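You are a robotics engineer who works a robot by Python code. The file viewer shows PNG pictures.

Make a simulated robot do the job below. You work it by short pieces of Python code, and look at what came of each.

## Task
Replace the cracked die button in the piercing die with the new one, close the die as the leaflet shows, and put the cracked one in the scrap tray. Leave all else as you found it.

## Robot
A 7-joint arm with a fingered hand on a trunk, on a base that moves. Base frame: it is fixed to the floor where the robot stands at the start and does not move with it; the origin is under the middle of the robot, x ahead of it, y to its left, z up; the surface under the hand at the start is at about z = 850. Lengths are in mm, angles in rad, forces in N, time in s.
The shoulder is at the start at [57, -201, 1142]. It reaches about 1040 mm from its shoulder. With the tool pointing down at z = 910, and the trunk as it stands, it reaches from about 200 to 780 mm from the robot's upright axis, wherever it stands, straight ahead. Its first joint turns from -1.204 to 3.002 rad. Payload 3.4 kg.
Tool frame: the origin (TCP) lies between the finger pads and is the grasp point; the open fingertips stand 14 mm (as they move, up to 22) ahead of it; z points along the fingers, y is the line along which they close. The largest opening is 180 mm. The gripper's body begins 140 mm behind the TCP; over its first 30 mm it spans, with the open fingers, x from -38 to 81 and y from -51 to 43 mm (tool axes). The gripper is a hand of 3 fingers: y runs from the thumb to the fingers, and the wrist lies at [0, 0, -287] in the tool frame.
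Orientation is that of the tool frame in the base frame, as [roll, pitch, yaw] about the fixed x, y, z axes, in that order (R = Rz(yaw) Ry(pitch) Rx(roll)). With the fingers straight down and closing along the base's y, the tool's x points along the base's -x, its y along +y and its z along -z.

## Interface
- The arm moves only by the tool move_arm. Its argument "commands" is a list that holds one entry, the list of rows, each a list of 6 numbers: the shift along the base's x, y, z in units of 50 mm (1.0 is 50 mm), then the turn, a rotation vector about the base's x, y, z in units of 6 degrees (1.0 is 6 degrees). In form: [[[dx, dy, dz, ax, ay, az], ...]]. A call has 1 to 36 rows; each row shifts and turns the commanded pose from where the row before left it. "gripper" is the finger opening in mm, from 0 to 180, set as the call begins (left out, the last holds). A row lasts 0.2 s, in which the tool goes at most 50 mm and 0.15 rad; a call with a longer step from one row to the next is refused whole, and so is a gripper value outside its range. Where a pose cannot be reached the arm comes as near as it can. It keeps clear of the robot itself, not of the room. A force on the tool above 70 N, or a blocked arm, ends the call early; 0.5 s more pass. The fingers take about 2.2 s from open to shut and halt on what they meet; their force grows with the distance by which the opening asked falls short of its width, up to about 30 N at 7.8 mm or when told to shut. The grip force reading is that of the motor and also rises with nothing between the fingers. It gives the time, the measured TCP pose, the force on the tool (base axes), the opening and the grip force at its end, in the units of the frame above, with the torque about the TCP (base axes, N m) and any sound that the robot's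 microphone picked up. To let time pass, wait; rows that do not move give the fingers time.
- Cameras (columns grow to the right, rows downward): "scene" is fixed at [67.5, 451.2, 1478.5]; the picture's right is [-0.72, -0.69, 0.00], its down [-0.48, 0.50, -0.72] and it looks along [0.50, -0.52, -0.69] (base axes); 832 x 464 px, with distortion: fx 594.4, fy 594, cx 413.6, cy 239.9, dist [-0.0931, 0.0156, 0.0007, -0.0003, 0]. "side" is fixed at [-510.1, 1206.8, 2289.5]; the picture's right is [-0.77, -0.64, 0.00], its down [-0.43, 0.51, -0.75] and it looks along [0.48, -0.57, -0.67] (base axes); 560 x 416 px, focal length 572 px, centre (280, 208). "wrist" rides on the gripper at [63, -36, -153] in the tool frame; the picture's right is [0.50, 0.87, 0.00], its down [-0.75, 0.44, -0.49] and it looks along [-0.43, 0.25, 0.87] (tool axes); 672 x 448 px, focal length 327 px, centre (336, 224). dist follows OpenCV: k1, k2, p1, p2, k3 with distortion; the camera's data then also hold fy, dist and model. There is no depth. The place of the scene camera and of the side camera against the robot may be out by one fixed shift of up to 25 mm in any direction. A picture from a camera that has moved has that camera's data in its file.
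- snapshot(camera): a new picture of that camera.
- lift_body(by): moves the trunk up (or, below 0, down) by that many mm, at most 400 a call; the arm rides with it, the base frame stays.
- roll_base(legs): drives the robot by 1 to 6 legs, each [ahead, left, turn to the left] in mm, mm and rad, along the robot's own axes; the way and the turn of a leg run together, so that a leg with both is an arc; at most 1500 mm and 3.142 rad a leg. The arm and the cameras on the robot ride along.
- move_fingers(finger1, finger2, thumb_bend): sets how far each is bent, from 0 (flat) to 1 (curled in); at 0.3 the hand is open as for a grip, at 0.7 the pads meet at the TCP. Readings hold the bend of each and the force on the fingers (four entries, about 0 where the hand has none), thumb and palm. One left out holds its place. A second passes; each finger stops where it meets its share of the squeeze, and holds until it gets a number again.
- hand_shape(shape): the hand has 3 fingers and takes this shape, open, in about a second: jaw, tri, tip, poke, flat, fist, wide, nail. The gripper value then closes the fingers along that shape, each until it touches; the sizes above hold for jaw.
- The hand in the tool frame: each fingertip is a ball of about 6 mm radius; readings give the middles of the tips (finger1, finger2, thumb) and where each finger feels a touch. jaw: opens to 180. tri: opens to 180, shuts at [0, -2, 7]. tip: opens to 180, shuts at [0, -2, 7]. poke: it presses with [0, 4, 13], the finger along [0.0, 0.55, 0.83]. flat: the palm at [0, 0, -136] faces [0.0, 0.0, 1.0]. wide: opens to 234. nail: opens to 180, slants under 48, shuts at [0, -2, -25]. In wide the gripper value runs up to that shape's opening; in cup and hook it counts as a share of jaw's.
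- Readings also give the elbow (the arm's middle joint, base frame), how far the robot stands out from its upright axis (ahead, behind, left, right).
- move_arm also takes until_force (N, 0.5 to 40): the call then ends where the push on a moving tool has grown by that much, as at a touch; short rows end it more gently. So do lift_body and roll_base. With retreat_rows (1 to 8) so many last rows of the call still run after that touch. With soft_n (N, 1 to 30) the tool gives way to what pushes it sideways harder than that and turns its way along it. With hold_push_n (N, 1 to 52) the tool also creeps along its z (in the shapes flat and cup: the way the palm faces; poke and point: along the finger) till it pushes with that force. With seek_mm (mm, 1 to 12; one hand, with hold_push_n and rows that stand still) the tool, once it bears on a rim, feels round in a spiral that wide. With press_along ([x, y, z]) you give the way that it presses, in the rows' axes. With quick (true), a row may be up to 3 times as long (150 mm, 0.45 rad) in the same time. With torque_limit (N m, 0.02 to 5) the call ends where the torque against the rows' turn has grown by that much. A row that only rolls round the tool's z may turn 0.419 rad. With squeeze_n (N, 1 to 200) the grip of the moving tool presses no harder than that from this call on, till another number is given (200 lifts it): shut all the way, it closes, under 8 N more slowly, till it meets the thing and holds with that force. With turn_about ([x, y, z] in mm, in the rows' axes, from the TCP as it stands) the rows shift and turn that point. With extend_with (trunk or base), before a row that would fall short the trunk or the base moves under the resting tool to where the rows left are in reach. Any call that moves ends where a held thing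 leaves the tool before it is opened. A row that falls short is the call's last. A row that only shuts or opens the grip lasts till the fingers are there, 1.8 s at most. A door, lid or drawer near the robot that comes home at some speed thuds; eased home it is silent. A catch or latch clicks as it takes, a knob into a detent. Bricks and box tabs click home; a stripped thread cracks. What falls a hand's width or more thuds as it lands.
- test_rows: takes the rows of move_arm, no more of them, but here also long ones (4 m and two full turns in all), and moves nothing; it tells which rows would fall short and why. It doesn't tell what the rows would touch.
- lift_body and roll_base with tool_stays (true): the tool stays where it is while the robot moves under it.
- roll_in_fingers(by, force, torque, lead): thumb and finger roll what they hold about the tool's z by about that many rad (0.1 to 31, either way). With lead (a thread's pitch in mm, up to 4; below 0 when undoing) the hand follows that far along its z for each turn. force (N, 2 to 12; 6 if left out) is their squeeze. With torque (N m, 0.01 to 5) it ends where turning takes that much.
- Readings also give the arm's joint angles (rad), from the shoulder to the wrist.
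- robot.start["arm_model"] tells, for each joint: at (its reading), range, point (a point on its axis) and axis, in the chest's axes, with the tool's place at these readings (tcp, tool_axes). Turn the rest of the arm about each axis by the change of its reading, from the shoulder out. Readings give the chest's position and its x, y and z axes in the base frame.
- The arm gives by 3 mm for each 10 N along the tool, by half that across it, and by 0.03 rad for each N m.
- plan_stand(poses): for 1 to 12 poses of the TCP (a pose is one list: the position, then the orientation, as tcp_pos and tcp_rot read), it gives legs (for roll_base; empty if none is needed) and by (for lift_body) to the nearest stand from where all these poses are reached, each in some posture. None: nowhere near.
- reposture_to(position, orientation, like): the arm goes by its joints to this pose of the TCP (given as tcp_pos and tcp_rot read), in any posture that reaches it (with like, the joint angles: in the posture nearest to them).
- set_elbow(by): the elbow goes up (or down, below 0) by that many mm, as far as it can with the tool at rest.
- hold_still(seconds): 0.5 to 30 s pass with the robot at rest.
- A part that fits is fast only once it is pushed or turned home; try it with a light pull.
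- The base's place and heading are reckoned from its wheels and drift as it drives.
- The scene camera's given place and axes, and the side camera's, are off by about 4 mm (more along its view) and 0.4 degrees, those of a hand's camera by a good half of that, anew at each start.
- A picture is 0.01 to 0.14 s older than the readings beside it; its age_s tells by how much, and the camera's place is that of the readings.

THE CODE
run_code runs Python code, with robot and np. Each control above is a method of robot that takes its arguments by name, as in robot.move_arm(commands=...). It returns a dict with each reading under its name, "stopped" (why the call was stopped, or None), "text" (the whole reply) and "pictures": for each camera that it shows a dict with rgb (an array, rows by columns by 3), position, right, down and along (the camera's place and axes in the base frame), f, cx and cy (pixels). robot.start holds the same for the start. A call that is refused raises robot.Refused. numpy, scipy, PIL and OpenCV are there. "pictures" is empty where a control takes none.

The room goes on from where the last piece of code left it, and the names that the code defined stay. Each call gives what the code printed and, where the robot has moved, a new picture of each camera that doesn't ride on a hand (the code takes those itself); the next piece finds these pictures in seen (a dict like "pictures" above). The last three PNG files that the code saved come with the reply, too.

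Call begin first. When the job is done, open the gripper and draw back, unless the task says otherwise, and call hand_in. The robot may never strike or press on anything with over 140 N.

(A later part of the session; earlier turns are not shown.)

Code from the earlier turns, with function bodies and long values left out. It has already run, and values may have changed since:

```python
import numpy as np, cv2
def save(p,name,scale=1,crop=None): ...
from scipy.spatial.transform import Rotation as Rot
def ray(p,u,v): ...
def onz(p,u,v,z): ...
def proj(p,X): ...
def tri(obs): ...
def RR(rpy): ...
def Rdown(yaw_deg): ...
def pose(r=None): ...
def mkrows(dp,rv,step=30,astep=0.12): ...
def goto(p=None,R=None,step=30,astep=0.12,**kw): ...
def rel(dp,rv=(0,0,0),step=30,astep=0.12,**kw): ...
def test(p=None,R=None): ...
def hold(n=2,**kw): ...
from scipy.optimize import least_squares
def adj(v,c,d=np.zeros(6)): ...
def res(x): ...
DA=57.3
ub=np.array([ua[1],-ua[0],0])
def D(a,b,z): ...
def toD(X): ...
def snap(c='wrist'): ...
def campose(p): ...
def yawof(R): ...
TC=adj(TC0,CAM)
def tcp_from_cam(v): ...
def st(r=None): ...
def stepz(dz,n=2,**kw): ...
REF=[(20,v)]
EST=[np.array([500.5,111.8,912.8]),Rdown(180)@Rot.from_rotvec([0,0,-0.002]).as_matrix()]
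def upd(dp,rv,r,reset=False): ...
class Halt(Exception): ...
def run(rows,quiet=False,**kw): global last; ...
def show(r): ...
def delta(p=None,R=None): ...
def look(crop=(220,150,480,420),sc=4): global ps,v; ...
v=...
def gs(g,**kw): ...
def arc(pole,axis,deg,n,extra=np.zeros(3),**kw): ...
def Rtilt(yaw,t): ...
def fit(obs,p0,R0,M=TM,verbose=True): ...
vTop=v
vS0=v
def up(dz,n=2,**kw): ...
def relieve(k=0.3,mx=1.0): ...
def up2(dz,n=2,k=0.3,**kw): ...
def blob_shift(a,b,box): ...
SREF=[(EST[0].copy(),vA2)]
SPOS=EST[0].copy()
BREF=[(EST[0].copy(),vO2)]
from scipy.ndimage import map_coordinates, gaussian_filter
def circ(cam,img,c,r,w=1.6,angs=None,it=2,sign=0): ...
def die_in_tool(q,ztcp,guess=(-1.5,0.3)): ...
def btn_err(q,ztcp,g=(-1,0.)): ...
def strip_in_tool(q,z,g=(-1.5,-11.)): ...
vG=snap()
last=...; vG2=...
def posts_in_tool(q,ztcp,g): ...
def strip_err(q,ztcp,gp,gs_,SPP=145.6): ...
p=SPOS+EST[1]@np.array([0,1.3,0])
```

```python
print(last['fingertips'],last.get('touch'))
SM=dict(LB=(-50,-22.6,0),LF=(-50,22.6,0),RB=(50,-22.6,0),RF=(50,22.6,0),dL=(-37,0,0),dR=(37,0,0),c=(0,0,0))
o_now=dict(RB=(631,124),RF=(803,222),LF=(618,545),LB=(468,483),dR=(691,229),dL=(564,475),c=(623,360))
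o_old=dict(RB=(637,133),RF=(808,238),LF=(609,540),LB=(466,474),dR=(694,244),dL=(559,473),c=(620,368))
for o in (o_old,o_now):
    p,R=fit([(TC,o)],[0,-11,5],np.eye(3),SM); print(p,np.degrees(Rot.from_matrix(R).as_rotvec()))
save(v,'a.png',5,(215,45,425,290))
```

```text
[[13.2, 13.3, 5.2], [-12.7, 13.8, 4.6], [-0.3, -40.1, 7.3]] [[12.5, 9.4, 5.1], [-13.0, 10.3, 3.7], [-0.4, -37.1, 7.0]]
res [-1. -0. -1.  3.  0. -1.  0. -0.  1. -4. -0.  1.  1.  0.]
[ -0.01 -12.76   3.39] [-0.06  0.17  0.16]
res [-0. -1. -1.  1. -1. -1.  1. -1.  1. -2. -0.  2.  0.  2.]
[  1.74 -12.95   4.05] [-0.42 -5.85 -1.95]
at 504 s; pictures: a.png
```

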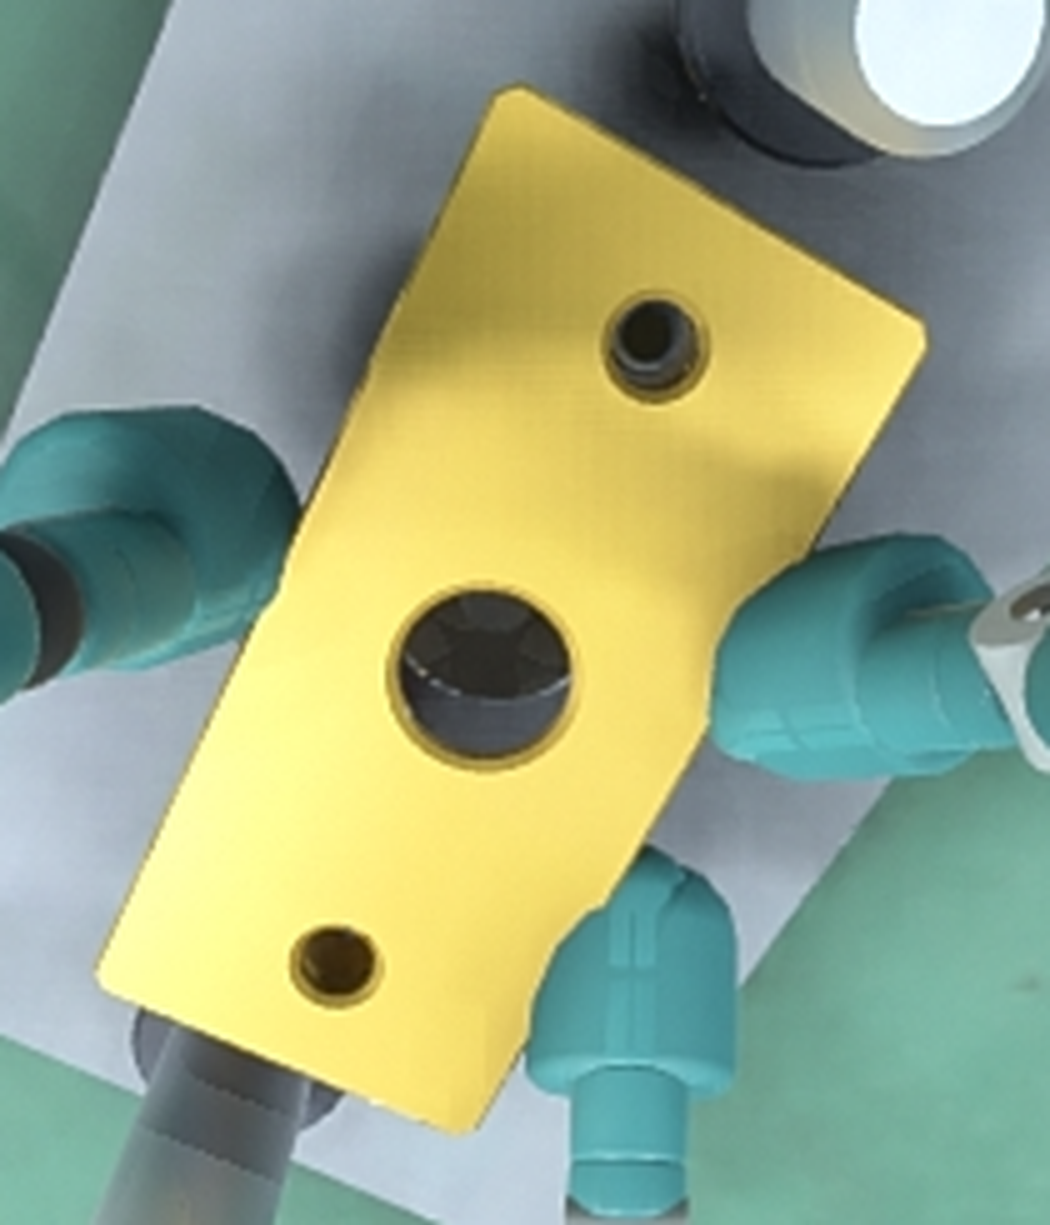

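```python
pS,RS=fit([(TC,o_now)],[0,-11,5],np.eye(3),SM,False)
cen=EST[0]+EST[1]@pS
Rn=Rdown(DA)@RS.T
goto(cen+np.array([0,0,2])-Rn@pS,Rn,astep=0.025); hold(3)
def levelcam(R=None):
    R=EST[1] if R is None else R
    A=Rdown(DA).T@R; q=dict(TC)
    for k in ['position','right','down','along']: q[k]=A@TC[k]
    return q,A
def posts_lv(cam,img,ztcp,g):
    zp=ztcp-957.0; out=[]
    for sx,r in [(-1,7.85),(1,6.2)]:
        c=np.array([g[0]+sx*73.8,g[1],zp])
        uv=proj(cam,c)[0]; I=np.asarray(img,float).mean(2); R_=int(r*327/((c-cam['position'])@cam['along'])*1.6)
        x0,y0=int(uv[0]-R_),max(0,int(uv[1]-R_)); sub=I[y0:int(uv[1]+R_),x0:int(uv[0]+R_)]
        m=(sub>sub.max()*0.88).astype(np.uint8); n,lab,stt,cn=cv2.connectedComponentsWithStats(m); k=1+stt[1:,4].argmax()
        c=onz(cam,x0+cn[k][0]+.5,y0+cn[k][1]+.5,zp)
        out.append(circ(cam,img,c,r,w=1.5,it=3,sign=-1)[0])
    L,R_=out; C=cam['position']; s=147.6/np.linalg.norm(L-R_)
    return C+s*((L+R_)/2-C),np.degrees(np.arctan2(*(R_-L)[1::-1]))
def strip_err2(q,ztcp,uvL,uvR,R=None,gp=None):
    cam,A=levelcam(R)
    a=circ(cam,q['rgb'],onz(cam,uvL[0]/2,uvL[1]/2,5),4.95,w=1.3,it=2); b=circ(cam,q['rgb'],onz(cam,uvR[0]/2,uvR[1]/2,5),4.75,w=1.3,it=2)
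    ra,rb=a[1],b[1]; a=a[0]; b=b[0]
    C=cam['position']; s=74.05/np.linalg.norm(a-b); ms=C+s*((a+b)/2-C)
    m,an=posts_lv(cam,q['rgb'],ztcp,ms if gp is None else gp)
    e=(ms-m)[:2]; da=np.degrees(np.arctan2(*(b-a)[1::-1]))-an
    print('z %.1f zimg %.1f'%(ztcp,m[2]+957),'posts',m[:2],'strip',ms,'r %.2f %.2f'%(ra,rb),'err',e,'dang %.2f'%da,'uv',(proj(cam,[a,b])*2).ravel())
    return e,da
for p,q in SREF: strip_err2(q,p[2],(564,478),(699,246),Rdown(DA))
look((220,170,460,430))
strip_err2(v,EST[0][2],(564,475),(691,229))
```

```text
t 505.2 pos [428.2, 188.0, 928.4] est [428.4 189.  928. ] F [-0.6, -0.1, -6.1] T [0.05, 0.05, 0.07] w 50.9 ff [10.7, 11.5, 22.0]  []
t 505.9 pos [428.1, 188.0, 928.3] est [428.4 189.  928. ] F [0.09, 0.16, -5.71] T [0.05, 0.07, -0.03] w 50.9 ff [10.5, 11.5, 22.0]  []
z 907.4 zimg 906.9 posts [ -0.27 -10.01] strip [ -1.35 -10.79   4.55] r 5.16 4.76 err [-1.08 -0.79] dang -0.02 uv [564.43 479.32 698.26 248.06]
z 910.2 zimg 909.3 posts [-0.83 -9.86] strip [ -1.83 -10.56   6.3 ] r 4.38 4.86 err [-1.  -0.7] dang 0.28 uv [564.59 477.29 698.66 249.18]
z 913.2 zimg 912.9 posts [ -1.46 -11.19] strip [ -1.83 -10.65   6.36] r 4.40 4.84 err [-0.37  0.53] dang 0.18 uv [564.54 477.15 698.1  248.8 ]
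z 916.1 zimg 916.1 posts [ -0.49 -11.55] strip [ -1.81 -10.67   6.33] r 4.40 4.80 err [-1.32  0.88] dang 0.20 uv [564.47 477.12 698.13 248.76]
z 924.3 zimg 926.0 posts [ -0.38 -10.43] strip [ -1.81 -10.66   6.35] r 4.39 4.83 err [-1.42 -0.23] dang 0.19 uv [564.57 477.09 698.11 248.69]
z 928.0 zimg 928.1 posts [ -0.33 -12.29] strip [  1.73 -12.52   5.55] r 4.84 4.68 err [ 2.06 -0.23] dang 0.93 uv [562.71 476.38 693.55 231.66]
at 506 s; pictures: scene, side, w0.png, s.png
```

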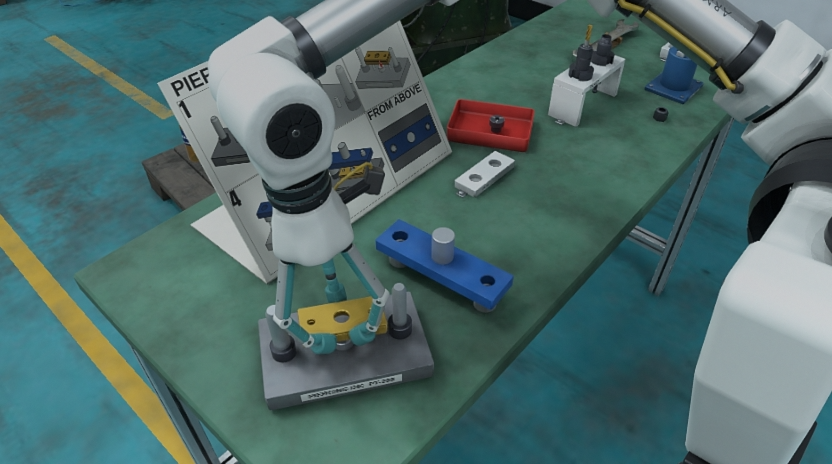

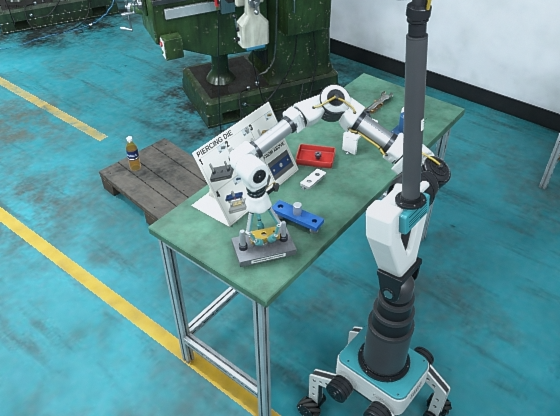

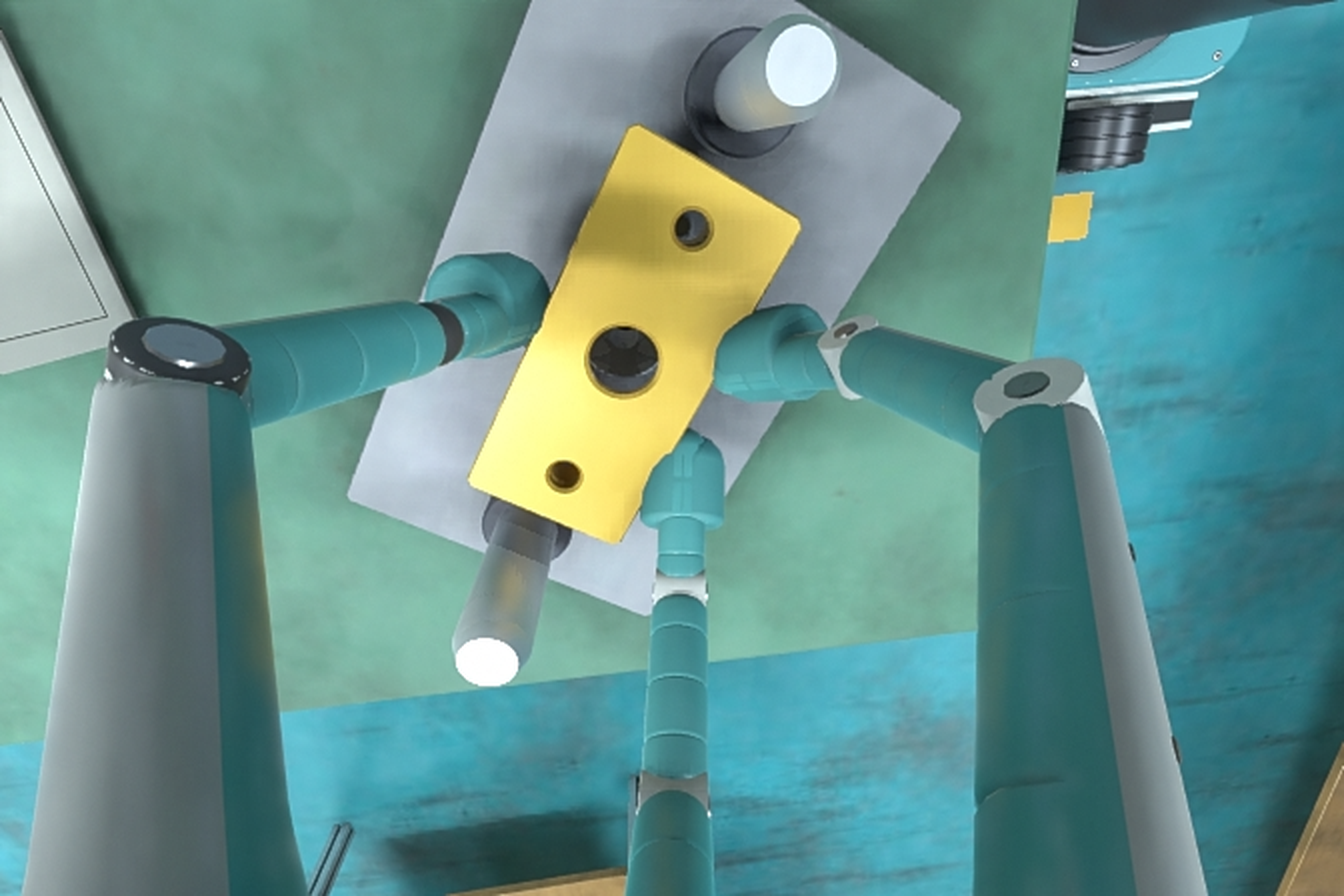

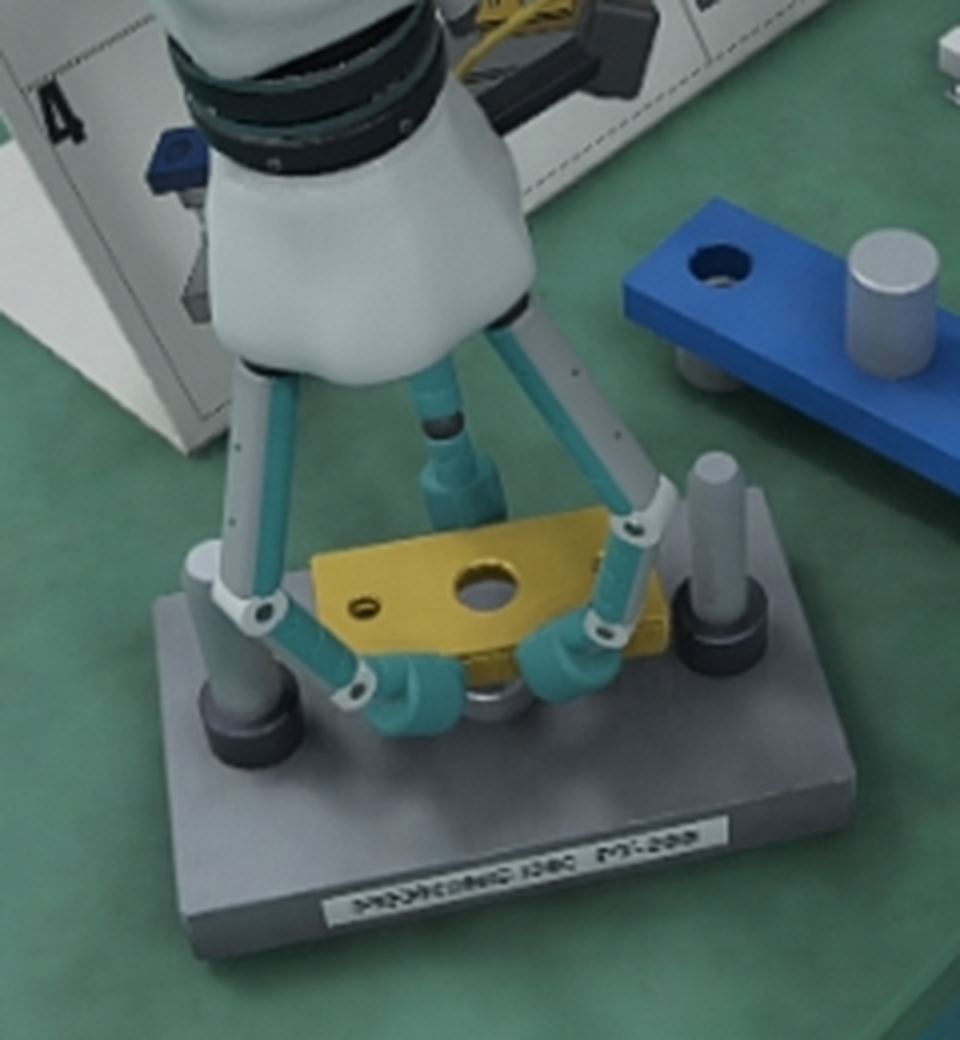

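```python
def circ_out(cam,img,c,r,frac=0.86,it=2):
    I=np.asarray(img,float)[...,:2].mean(2); c=np.array(c,float)
    for k in range(it):
        pts=[]
        for a in np.radians(np.arange(0,360,8)):
            rs=np.linspace(r+2.2,r-1.8,41); d=np.array([np.cos(a),np.sin(a),0]); uv=proj(cam,c+rs[:,None]*d)
            pr=map_coordinates(I,[uv[:,1]-.5,uv[:,0]-.5],order=1); th=pr[:6].mean()*frac
            j=np.argmax(pr<th)
            if j>0: pts.append((c+d*(rs[j-1]+(rs[j]-rs[j-1])*(pr[j-1]-th)/(pr[j-1]-pr[j])))[:2])
        pts=np.array(pts); s=least_squares(lambda x:np.hypot(*(pts-x[:2]).T)-x[2],[c[0],c[1],r],loss='soft_l1',f_scale=0.1); c[:2]=s.x[:2]; r=s.x[2]
    return c,r
def strip_err2(q,ztcp,uvL,uvR,R=None,gp=None):
    cam,A=levelcam(R)
    a,ra=circ_out(cam,q['rgb'],onz(cam,uvL[0]/2,uvL[1]/2,5),5.2); b,rb=circ_out(cam,q['rgb'],onz(cam,uvR[0]/2,uvR[1]/2,5),5.2)
    C=cam['position']; s=74.05/np.linalg.norm(a-b); ms=C+s*((a+b)/2-C)
    m,an=posts_lv(cam,q['rgb'],ztcp,ms if gp is None else gp)
    e=(ms-m)[:2]; da=np.degrees(np.arctan2(*(b-a)[1::-1]))-an
    print('z %.1f zimg %.1f'%(ztcp,m[2]+957),'posts',m[:2],'strip',ms,'r %.2f %.2f'%(ra,rb),'err',e,'dang %.2f'%da,'uv',(proj(cam,[a,b])*2).ravel())
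    return e,da
for p,q in SREF: strip_err2(q,p[2],(564,478),(699,246),Rdown(DA))
e,da=strip_err2(v,EST[0][2],(564,475),(692,229))
rel(Rdown(DA)@np.r_[-e+np.array([-0.4,0]),0]+np.array([0,0,917.5-EST[0][2]]),[0,0,np.radians(da)],step=3,until_force=3); hold(3)
look((260,230,420,400),6)
e,da=strip_err2(v,EST[0][2],(564,475),(692,229))
```

```text
z 907.4 zimg 906.9 posts [ -0.27 -10.01] strip [ -1.37 -10.61   4.81] r 5.36 5.03 err [-1.1 -0.6] dang 0.03 uv [565.02 479.1  698.97 248.35]
z 910.2 zimg 909.3 posts [-0.83 -9.86] strip [ -1.45 -10.64   4.53] r 5.36 5.09 err [-0.62 -0.78] dang -0.03 uv [564.66 479.79 698.75 248.85]
z 913.2 zimg 912.9 posts [ -1.46 -11.19] strip [ -1.47 -10.68   4.65] r 5.36 5.05 err [-0.01  0.51] dang -0.09 uv [564.7  479.62 698.38 248.64]
z 916.1 zimg 916.1 posts [ -0.49 -11.55] strip [ -1.45 -10.67   4.63] r 5.35 5.06 err [-0.96  0.88] dang -0.07 uv [564.69 479.58 698.54 248.64]
z 924.3 zimg 926.0 posts [ -0.38 -10.43] strip [ -1.47 -10.69   4.65] r 5.34 5.06 err [-1.08 -0.26] dang -0.07 uv [564.65 479.57 698.37 248.6 ]
z 928.0 zimg 928.1 posts [ -0.33 -12.29] strip [  2.08 -12.51   4.92] r 5.32 5.15 err [ 2.41 -0.22] dang 0.39 uv [564.16 476.92 693.17 229.87]
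t 507.2 pos [428.8, 191.4, 916.4] est [429.5 191.5 917.3] F [-0.1, 0.7, -5.5] T [0.07, 0.07, 0.02] w 50.9 ff [10.5, 11.5, 22.0]  []
t 507.8 pos [428.7, 191.5, 916.2] est [429.5 191.5 917.3] F [-0.12, 0.24, -6.01] T [0.09, 0.06, -0.01] w 50.9 ff [10.6, 11.5, 22.0]  []
z 917.3 zimg 916.8 posts [  2.65 -12.35] strip [  2.05 -12.58   4.8 ] r 5.35 5.18 err [-0.6  -0.23] dang -0.16 uv [564.16 476.91 693.05 229.51]
at 508 s; pictures: scene, side, w0.png, s.png
```

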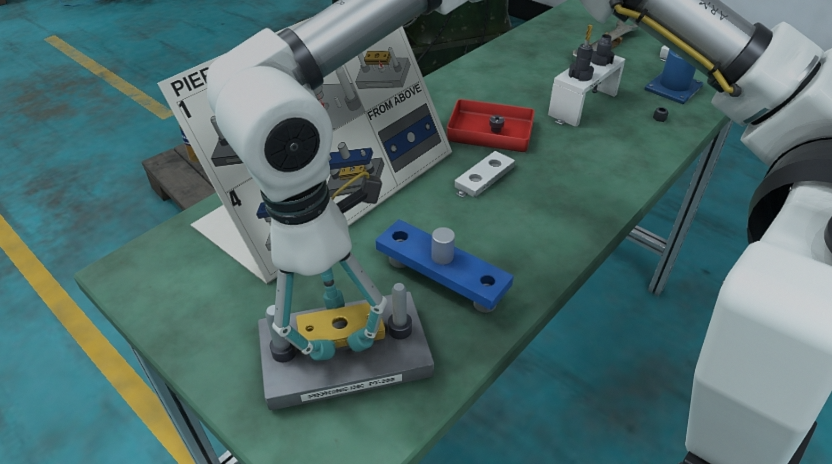

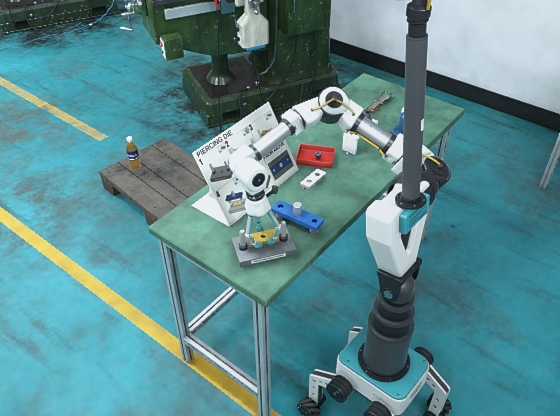

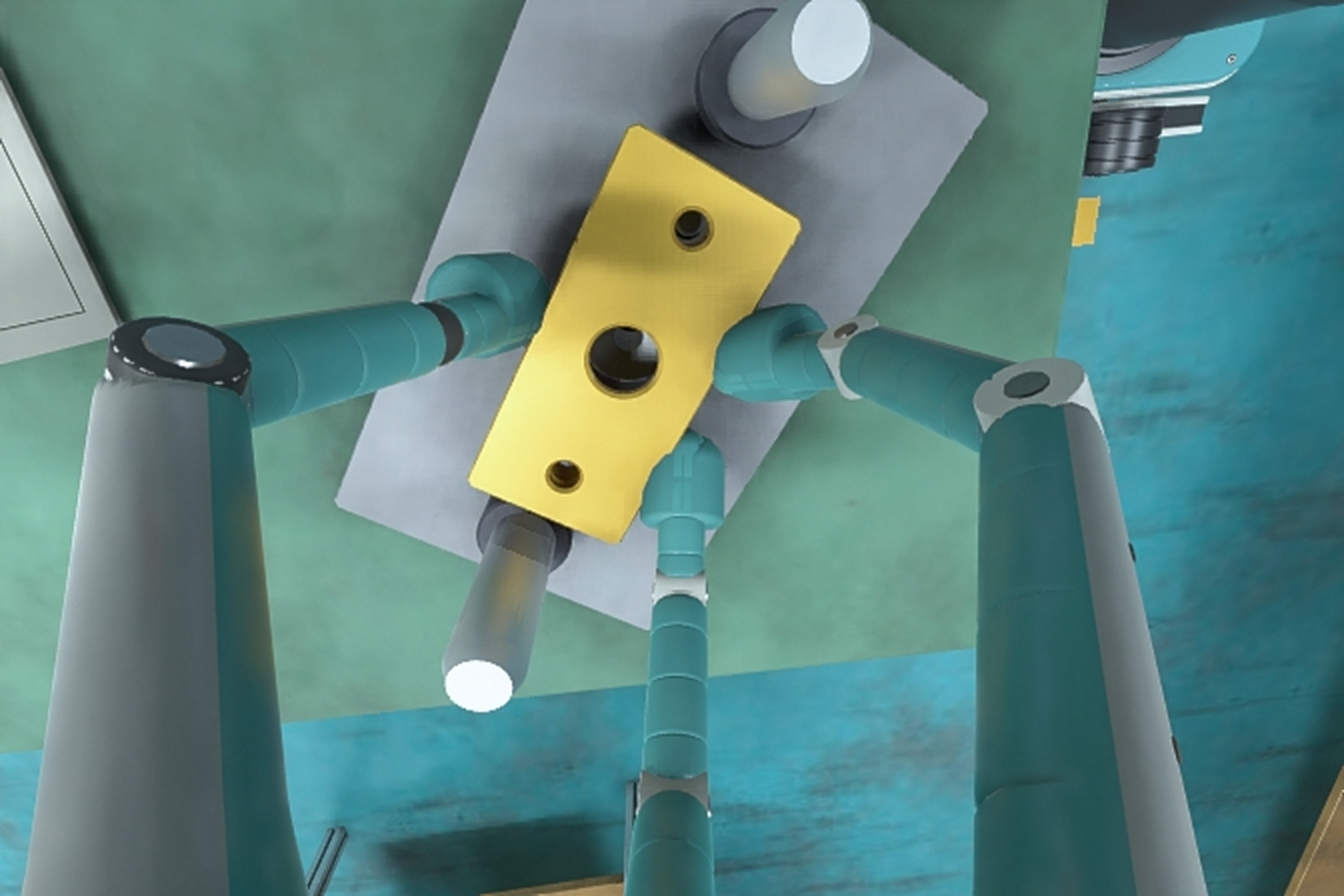

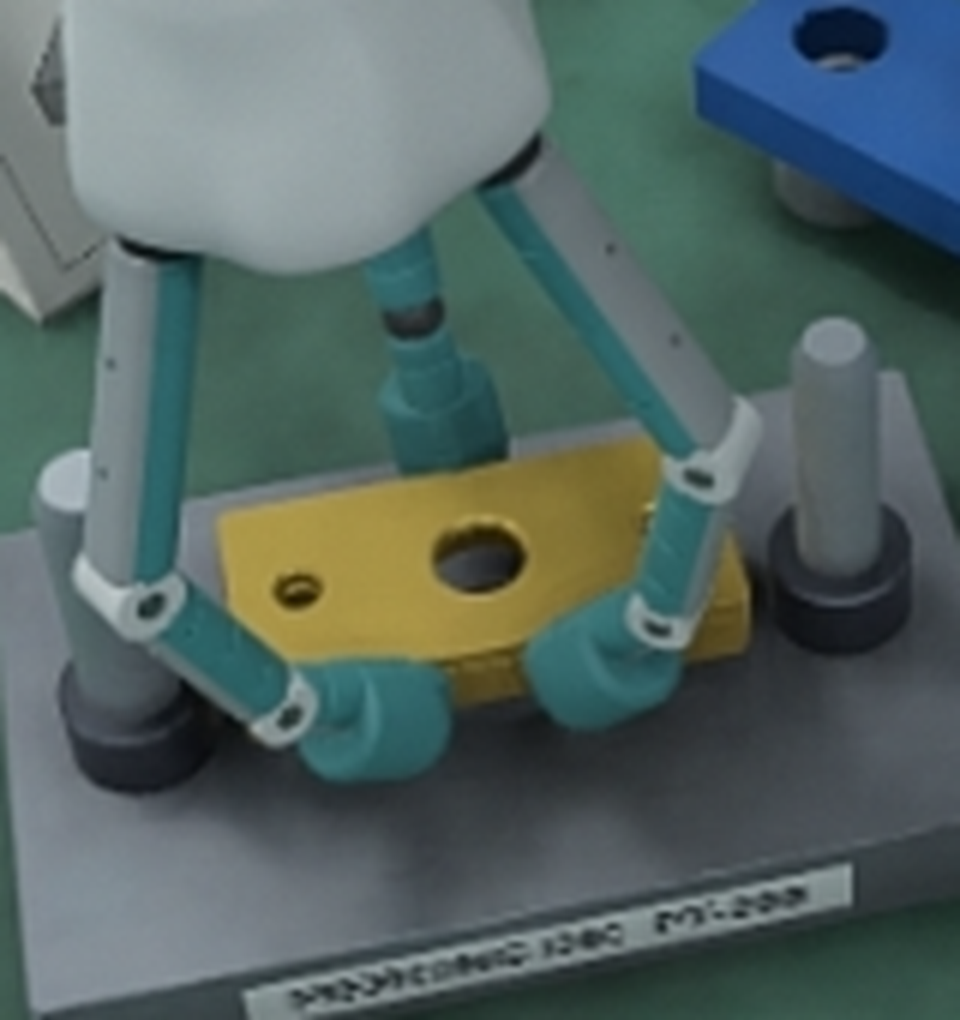

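```python
for i in range(6):
    r=rel(relieve(0.2,0.6)+np.array([0,0,-4]),step=1,until_force=3.5,quiet=True); s_=r['stopped']; hold(3)
    try: strip_err2(snap(),EST[0][2],(564,476),(693,229))
    except Exception as ex: print('fit failed',ex)
    if s_ or EST[0][2]<897: break
look((260,230,420,400),6)
```

```text
t 509.8 pos [430.1, 191.1, 914.3] est [429.6 191.5 913.5] F [-1.51, -0.08, -4.09] T [0.04, 0.08, 0.0] w 51.0 ff [11.1, 11.7, 21.6]  []
z 913.5 zimg 913.7 posts [  2.98 -11.88] strip [  2.07 -12.4    5.15] r 5.32 5.18 err [-0.91 -0.52] dang -0.06 uv [564.82 476.46 693.82 229.71]
t 512.0 pos [428.9, 190.5, 909.0] est [429.3 191.2 909.4] F [0.23, -0.14, -5.76] T [0.08, 0.02, 0.01] w 51.0 ff [10.7, 11.3, 21.9]  []
z 909.4 zimg 909.8 posts [  2.14 -12.95] strip [  1.99 -12.57   5.17] r 5.32 5.20 err [-0.15  0.39] dang 0.05 uv [563.94 476.32 693.3  229.77]
t 514.1 pos [429.5, 191.3, 906.0] est [429.4 191.2 905.5] F [-1.64, -0.4, -4.93] T [0.04, 0.05, -0.02] w 50.9 ff [11.0, 11.8, 21.5]  []
z 905.5 zimg 905.8 posts [  2.5  -12.39] strip [  2.17 -12.39   5.56] r 5.32 5.16 err [-0.33  0.  ] dang 0.19 uv [564.7  475.36 694.43 229.46]
t 516.5 pos [429.0, 190.7, 901.9] est [429.  191.1 901.6] F [0.01, 0.42, -5.38] T [0.05, 0.1, -0.03] w 51.8 ff [10.9, 11.3, 22.1]  []
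z 901.6 zimg 901.5 posts [  2.07 -12.53] strip [  2.06 -12.55   5.23] r 5.31 5.13 err [-0.01 -0.02] dang 0.21 uv [563.73 475.87 693.87 229.75]
t 518.9 pos [429.2, 190.5, 897.4] est [429.1 191.  897.6] F [-0.13, -0.03, -4.89] T [0.03, 0.11, -0.01] w 52.1 ff [10.5, 11.4, 22.0]  []
z 897.6 zimg 897.3 posts [  2.13 -12.85] strip [  1.98 -12.85   5.37] r 5.30 5.29 err [-0.14 -0.01] dang 0.26 uv [562.57 475.34 692.77 229.43]
t 520.9 pos [429.5, 190.4, 897.6] est [429.1 190.8 897.5] F [-0.78, -0.09, -4.7] T [0.05, 0.08, 0.01] w 51.3 ff [10.7, 11.8, 21.7]  []
z 897.5 zimg 897.7 posts [  2.08 -12.59] strip [  2.02 -12.72   5.48] r 5.33 5.27 err [-0.06 -0.12] dang 0.18 uv [563.23 475.29 693.2  229.44]
at 521 s; pictures: scene, side, w0.png, s.png
```

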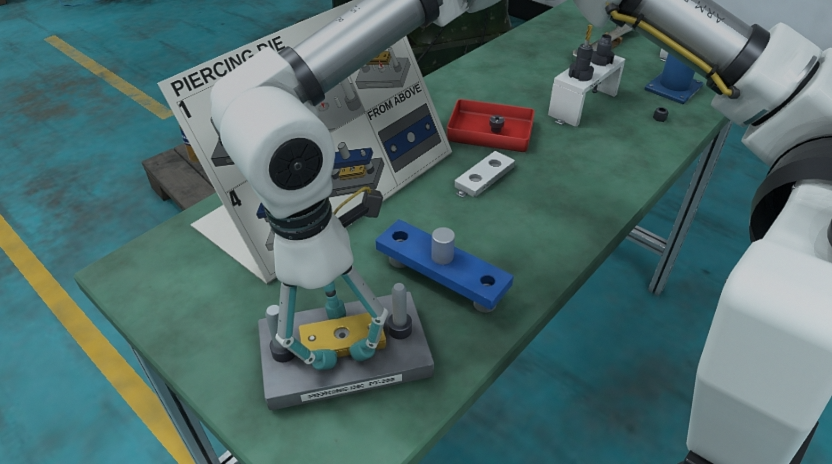

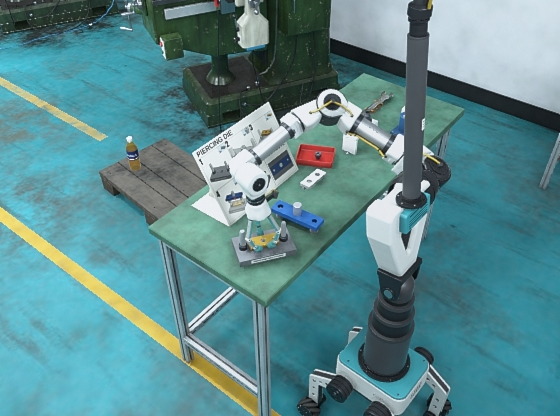

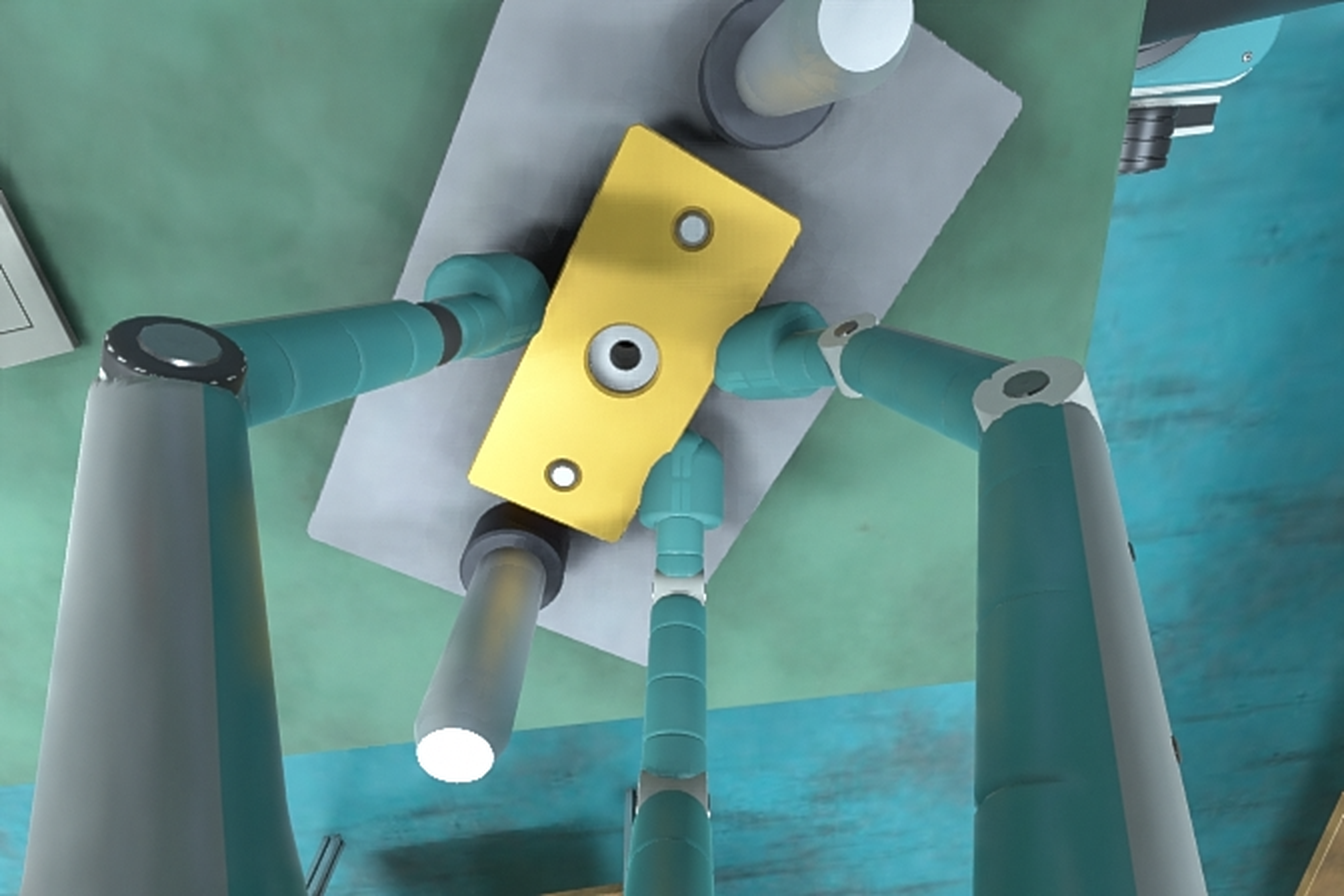

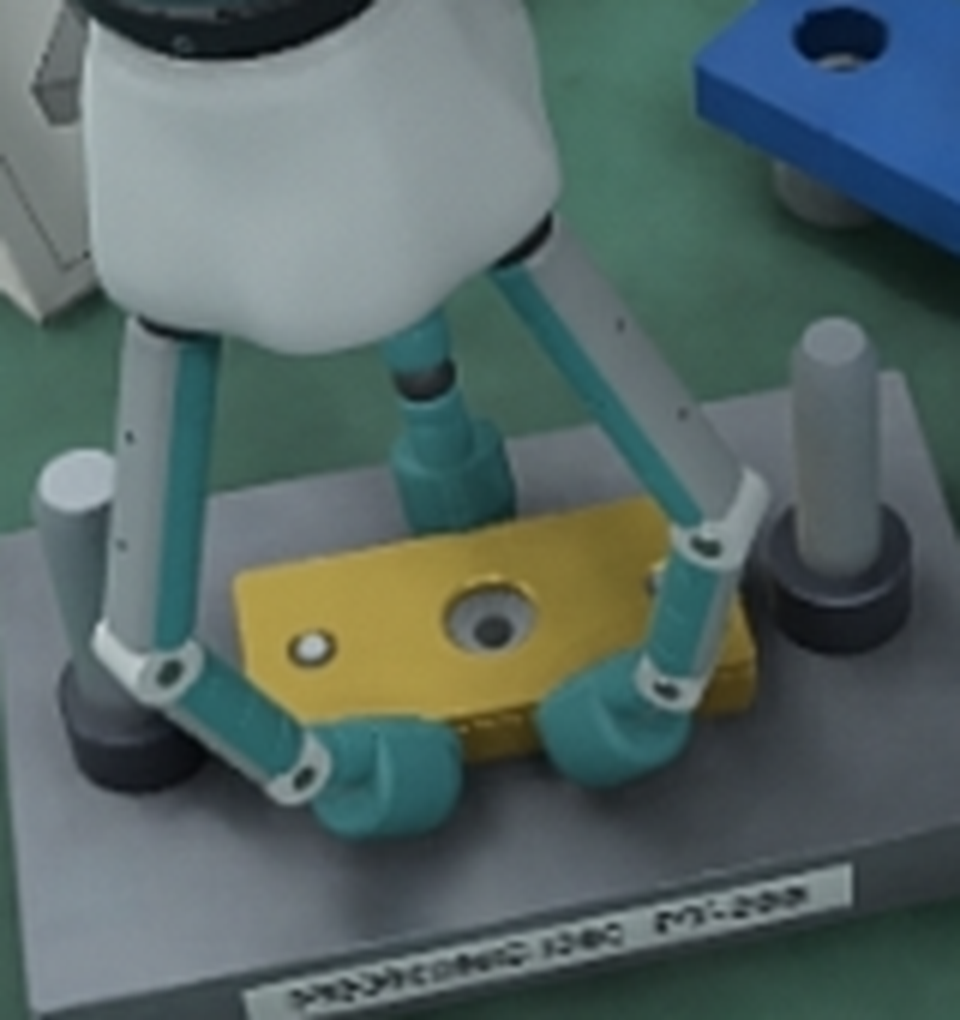

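```python
up(-1.5,1)
gs(60)
rel([0,0,3.5],step=2,quiet=True)
gs(72)
rel([0,0,25],step=5)
goto(D(0,-9.5,925.5),Rdown(DA),astep=0.04,gripper=82); hold(3)
look((220,170,460,430))
for q in (vS0,v):
    c=circ_out(TC,q['rgb'],onz(TC,631/2,340/2,34),10)
    L=circ(TC,q['rgb'],c[0]+[-37,0,0],2.9,w=1.8,it=3,sign=-1)[0]; R_=circ(TC,q['rgb'],c[0]+[36.5,0,0],2.9,w=1.8,it=3,sign=-1)[0]
    a=circ_out(TC,q['rgb'],L,5.2)[0]; b=circ_out(TC,q['rgb'],R_,5.2)[0]
    print('hole-dowel L',(a-L)[:2],'R',(b-R_)[:2])
```

```text
t 521.8 pos [429.3, 190.3, 897.1] est [429.2 190.6 896.4] F [0.71, 0.86, -2.23] T [0.06, 0.08, 0.0] w 51.6 ff [10.6, 11.7, 22.3]  []
    [[14.3, 12.8, 4.3], [-13.5, 13.2, 3.9], [0.1, -40.1, 7.0]]
60 w 54.7 gf 0.1 ff [1.1, 1.5, 4.9] F [1.8, -0.99, -0.09] [[17.1, 15.0, 5.3], [-17.0, 16.0, 5.1], [0.7, -40.0, 6.9]] [[17.2, 9.0, 4.2], [-17.1, 10.9, 4.6], [0.7, -35.9, 7.2]]
72 w 71.7 gf 0.0 ff [0.0, 1.9, 0.0] F [-0.04, 0.12, 1.42] [[36.9, 20.9, 6.6], [-36.4, 20.5, 6.8], [-0.7, -41.4, 6.9]] [None, [-38.4, 17.7, 15.5], None]
t 531.2 pos [429.5, 191.5, 925.2] est [429.6 190.7 924.6] F [-0.9, 0.7, -1.0] T [0.02, -0.02, 0.02] w 71.9 ff [0.0, 0.1, 0.0]  []
t 532.2 pos [430.4, 185.2, 926.2] est [430.5 185.9 925.6] F [0.4, 0.7, 0.6] T [0.0, -0.02, -0.02] w 81.7 ff [0.0, 0.0, 0.0]  []
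t 532.8 pos [430.5, 185.4, 926.0] est [430.5 185.9 925.6] F [0.11, 0.04, -0.08] T [0.0, -0.02, 0.0] w 81.7 ff [0.1, 0.0, 0.0]  []
hole-dowel L [ 0.43 -0.26] R [-0.01 -0.12]
hole-dowel L [0.66 0.02] R [0.18 0.02]
at 533 s; pictures: scene, side, w0.png, s.png
```

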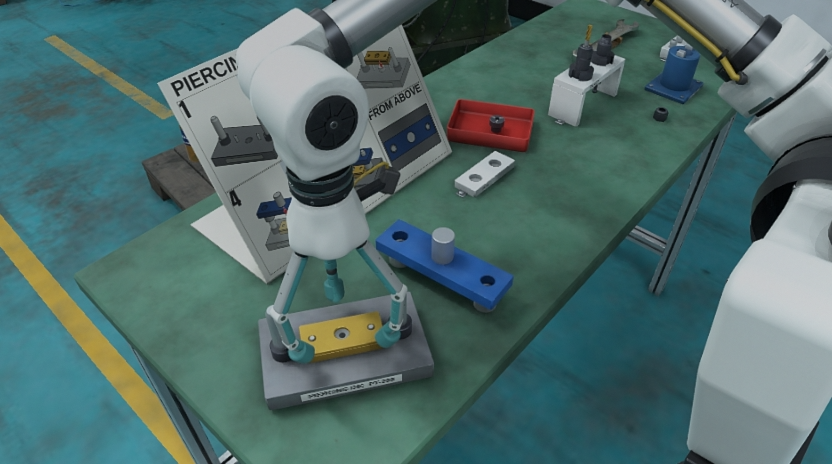

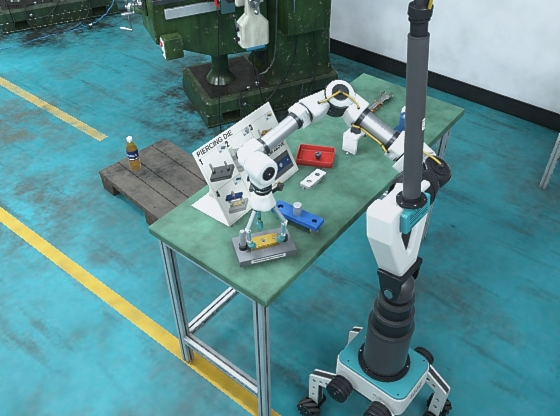

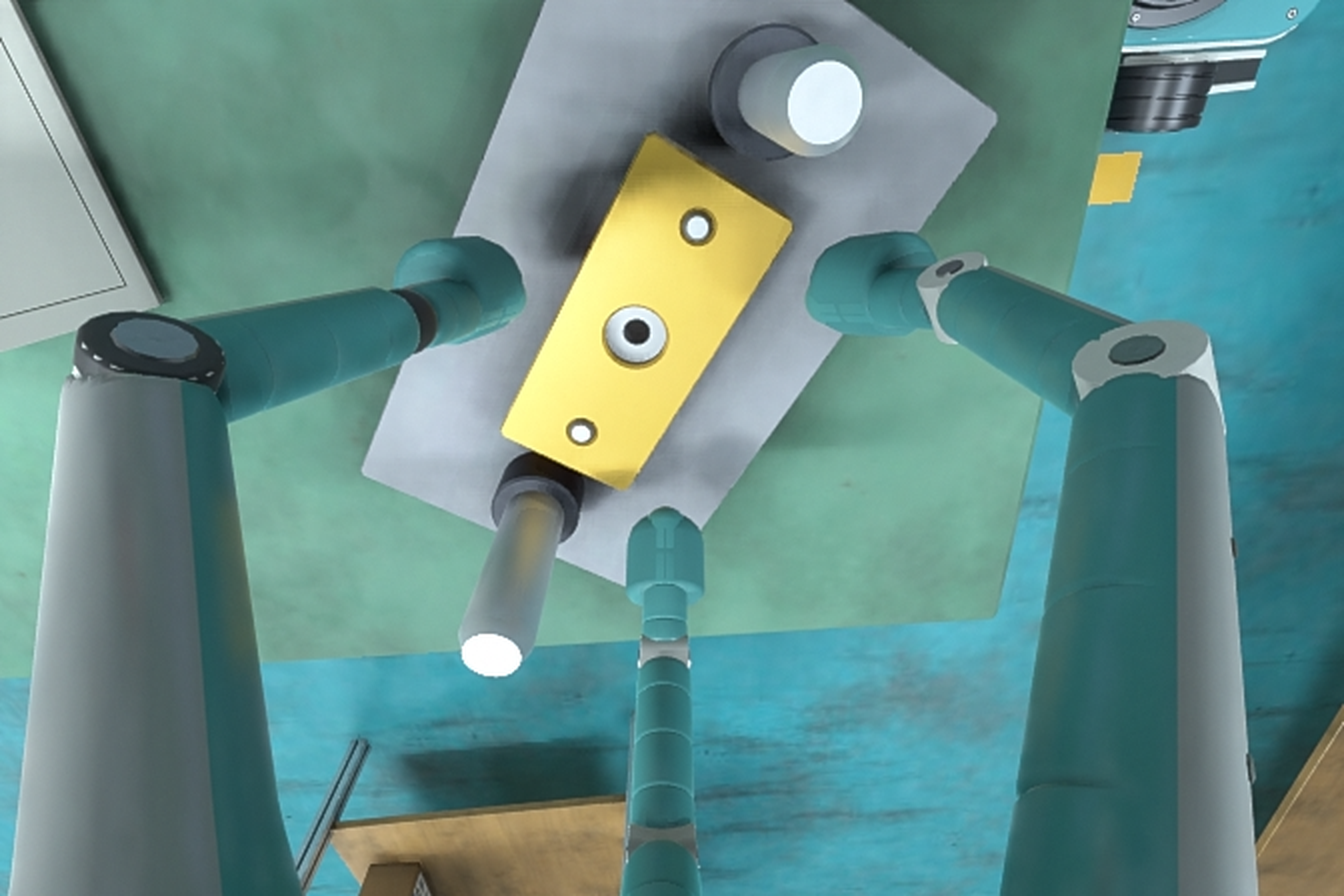

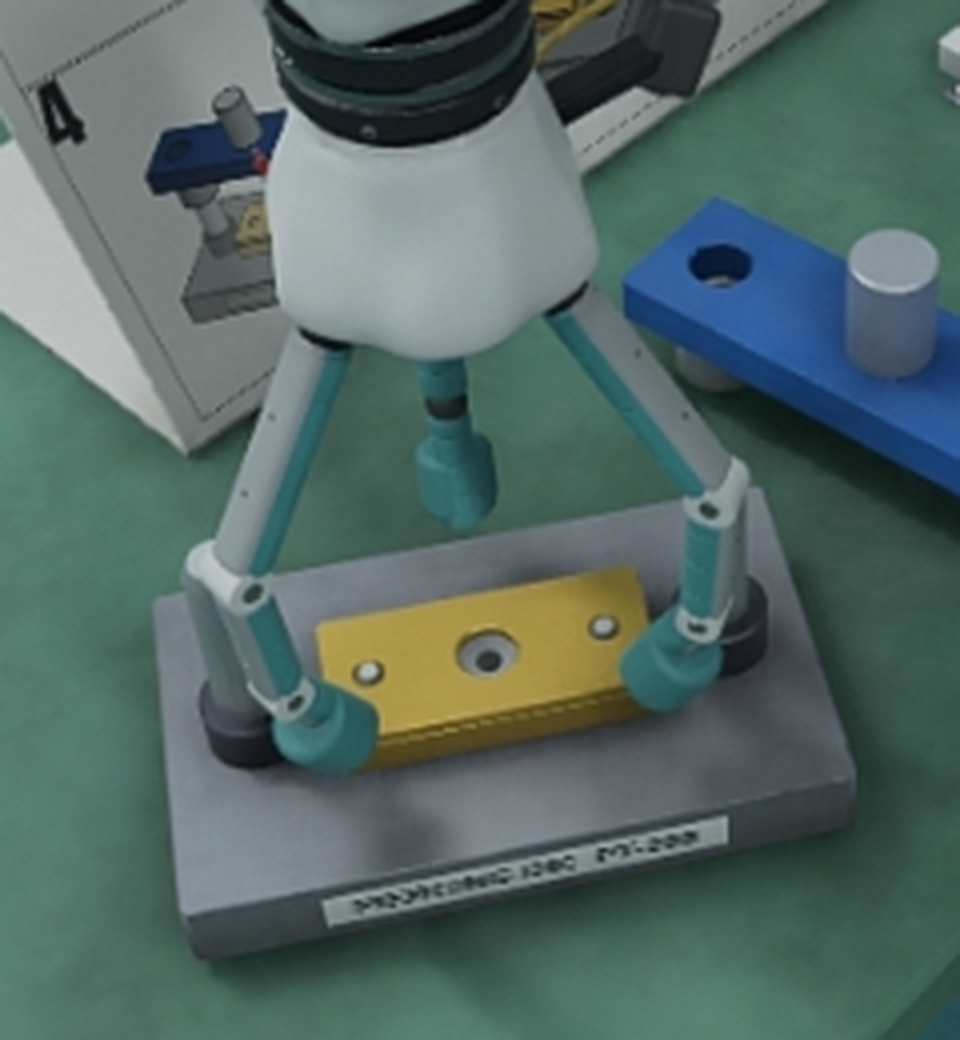

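```python
rel([0,0,1000-EST[0][2]],step=15)
pts={n:onz(vTop,uv[0]/2,uv[1]/2,892.5) for n,uv in dict(hL=(791,132),hR=(622,428)).items()}; print(pts)
tc=(pts['hL']+pts['hR'])/2; d=pts['hL']-pts['hR']; ta=np.degrees(np.arctan2(d[1],d[0])); print(tc,ta,np.linalg.norm(d))
goto([tc[0],tc[1],990],Rdown(ta),gripper=56)
goto([tc[0],tc[1],955],step=10,until_force=3)
r=goto([tc[0],tc[1],920.5],step=5,until_force=3); hold(3)
print(last['joint angles'])
look((320,130,560,370))
def top_in_tool(q,uv=((665,419),(561,525),(813,115)),R=None,zs=-12.3):
    cam=TC if R is None else levelcam(R)[0]
    s=circ(cam,q['rgb'],onz(cam,uv[0][0]/2,uv[0][1]/2,zs),13.5,w=2.5,it=3,sign=-1,angs=np.arange(50,250,5))
    L=circ_out(cam,q['rgb'],onz(cam,uv[1][0]/2,uv[1][1]/2,zs+40.5),11.5,frac=0.85); R_=circ_out(cam,q['rgb'],onz(cam,uv[2][0]/2,uv[2][1]/2,zs+40.5),10,frac=0.85)
    print('shank',s[0][:2],'%.2f'%s[1],'L',L[0][:2],'%.2f'%L[1],'R',R_[0][:2],'%.2f'%R_[1],'mid',((L[0]+R_[0])/2)[:2],'sp %.2f ang %.2f'%(np.linalg.norm(L[0]-R_[0]),np.degrees(np.arctan2(*(R_[0]-L[0])[1::-1]))))
    return s[0],L[0],R_[0]
for h,q in REF[:3]: top_in_tool(q)
top_in_tool(v)
```

```text
t 534.4 pos [431.4, 186.7, 1001.4] est [ 430.7  186.1 1000.3] F [0.8, 0.2, 0.3] T [-0.01, 0.01, -0.01] w 81.7 ff [0.1, 0.0, 0.0]  []
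{'hL': array([508.11,  11.13, 892.5 ]), 'hR': array([363.23,  -6.45, 892.5 ])}
[435.67   2.34 892.5 ] 6.918208457543094 145.94180983936988
t 536.6 pos [433.2, 3.0, 990.5] est [435.2   2.5 990.1] F [0.6, 0.9, 0.1] T [0.02, 0.0, -0.01] w 55.6 ff [0.0, 0.0, 0.1]  []
t 538.5 pos [434.7, 2.0, 954.6] est [435.5   2.3 954.9] F [-0.2, -0.2, -0.8] T [-0.02, 0.01, 0.01] w 55.6 ff [0.0, 0.0, 0.1]  []
t 540.4 pos [433.8, 3.3, 920.1] est [435.3   2.5 920.4] F [0.1, -0.6, 0.5] T [0.01, 0.02, 0.02] w 55.6 ff [0.1, 0.0, 0.0]  []
t 541.0 pos [433.7, 3.4, 920.0] est [435.3   2.5 920.4] F [0.0, 0.18, -0.44] T [-0.01, -0.01, -0.03] w 55.6 ff [0.0, 0.0, 0.1]  []
[2.344, 0.375, -2.15, 1.911, -1.056, 1.134, 2.693]
shank [0.12 0.48] 15.11 L [-72.11  -0.11] 11.93 R [73.08  0.38] 10.51 mid [0.49 0.13] sp 145.19 ang 0.19
shank [0.03 0.27] 15.02 L [-72.09  -0.2 ] 11.91 R [73.08  0.38] 10.51 mid [0.5  0.09] sp 145.17 ang 0.23
shank [0.13 0.04] 14.98 L [-72.32   0.05] 11.97 R [73.02 -0.12] 10.50 mid [ 0.35 -0.03] sp 145.34 ang -0.07
shank [-3.31  4.47] 11.49 L [-76.23   0.34] 11.69 R [71.62  0.03] 10.47 mid [-2.31  0.18] sp 147.85 ang -0.12
at 541 s; pictures: scene, side, w0.png, s.png
```

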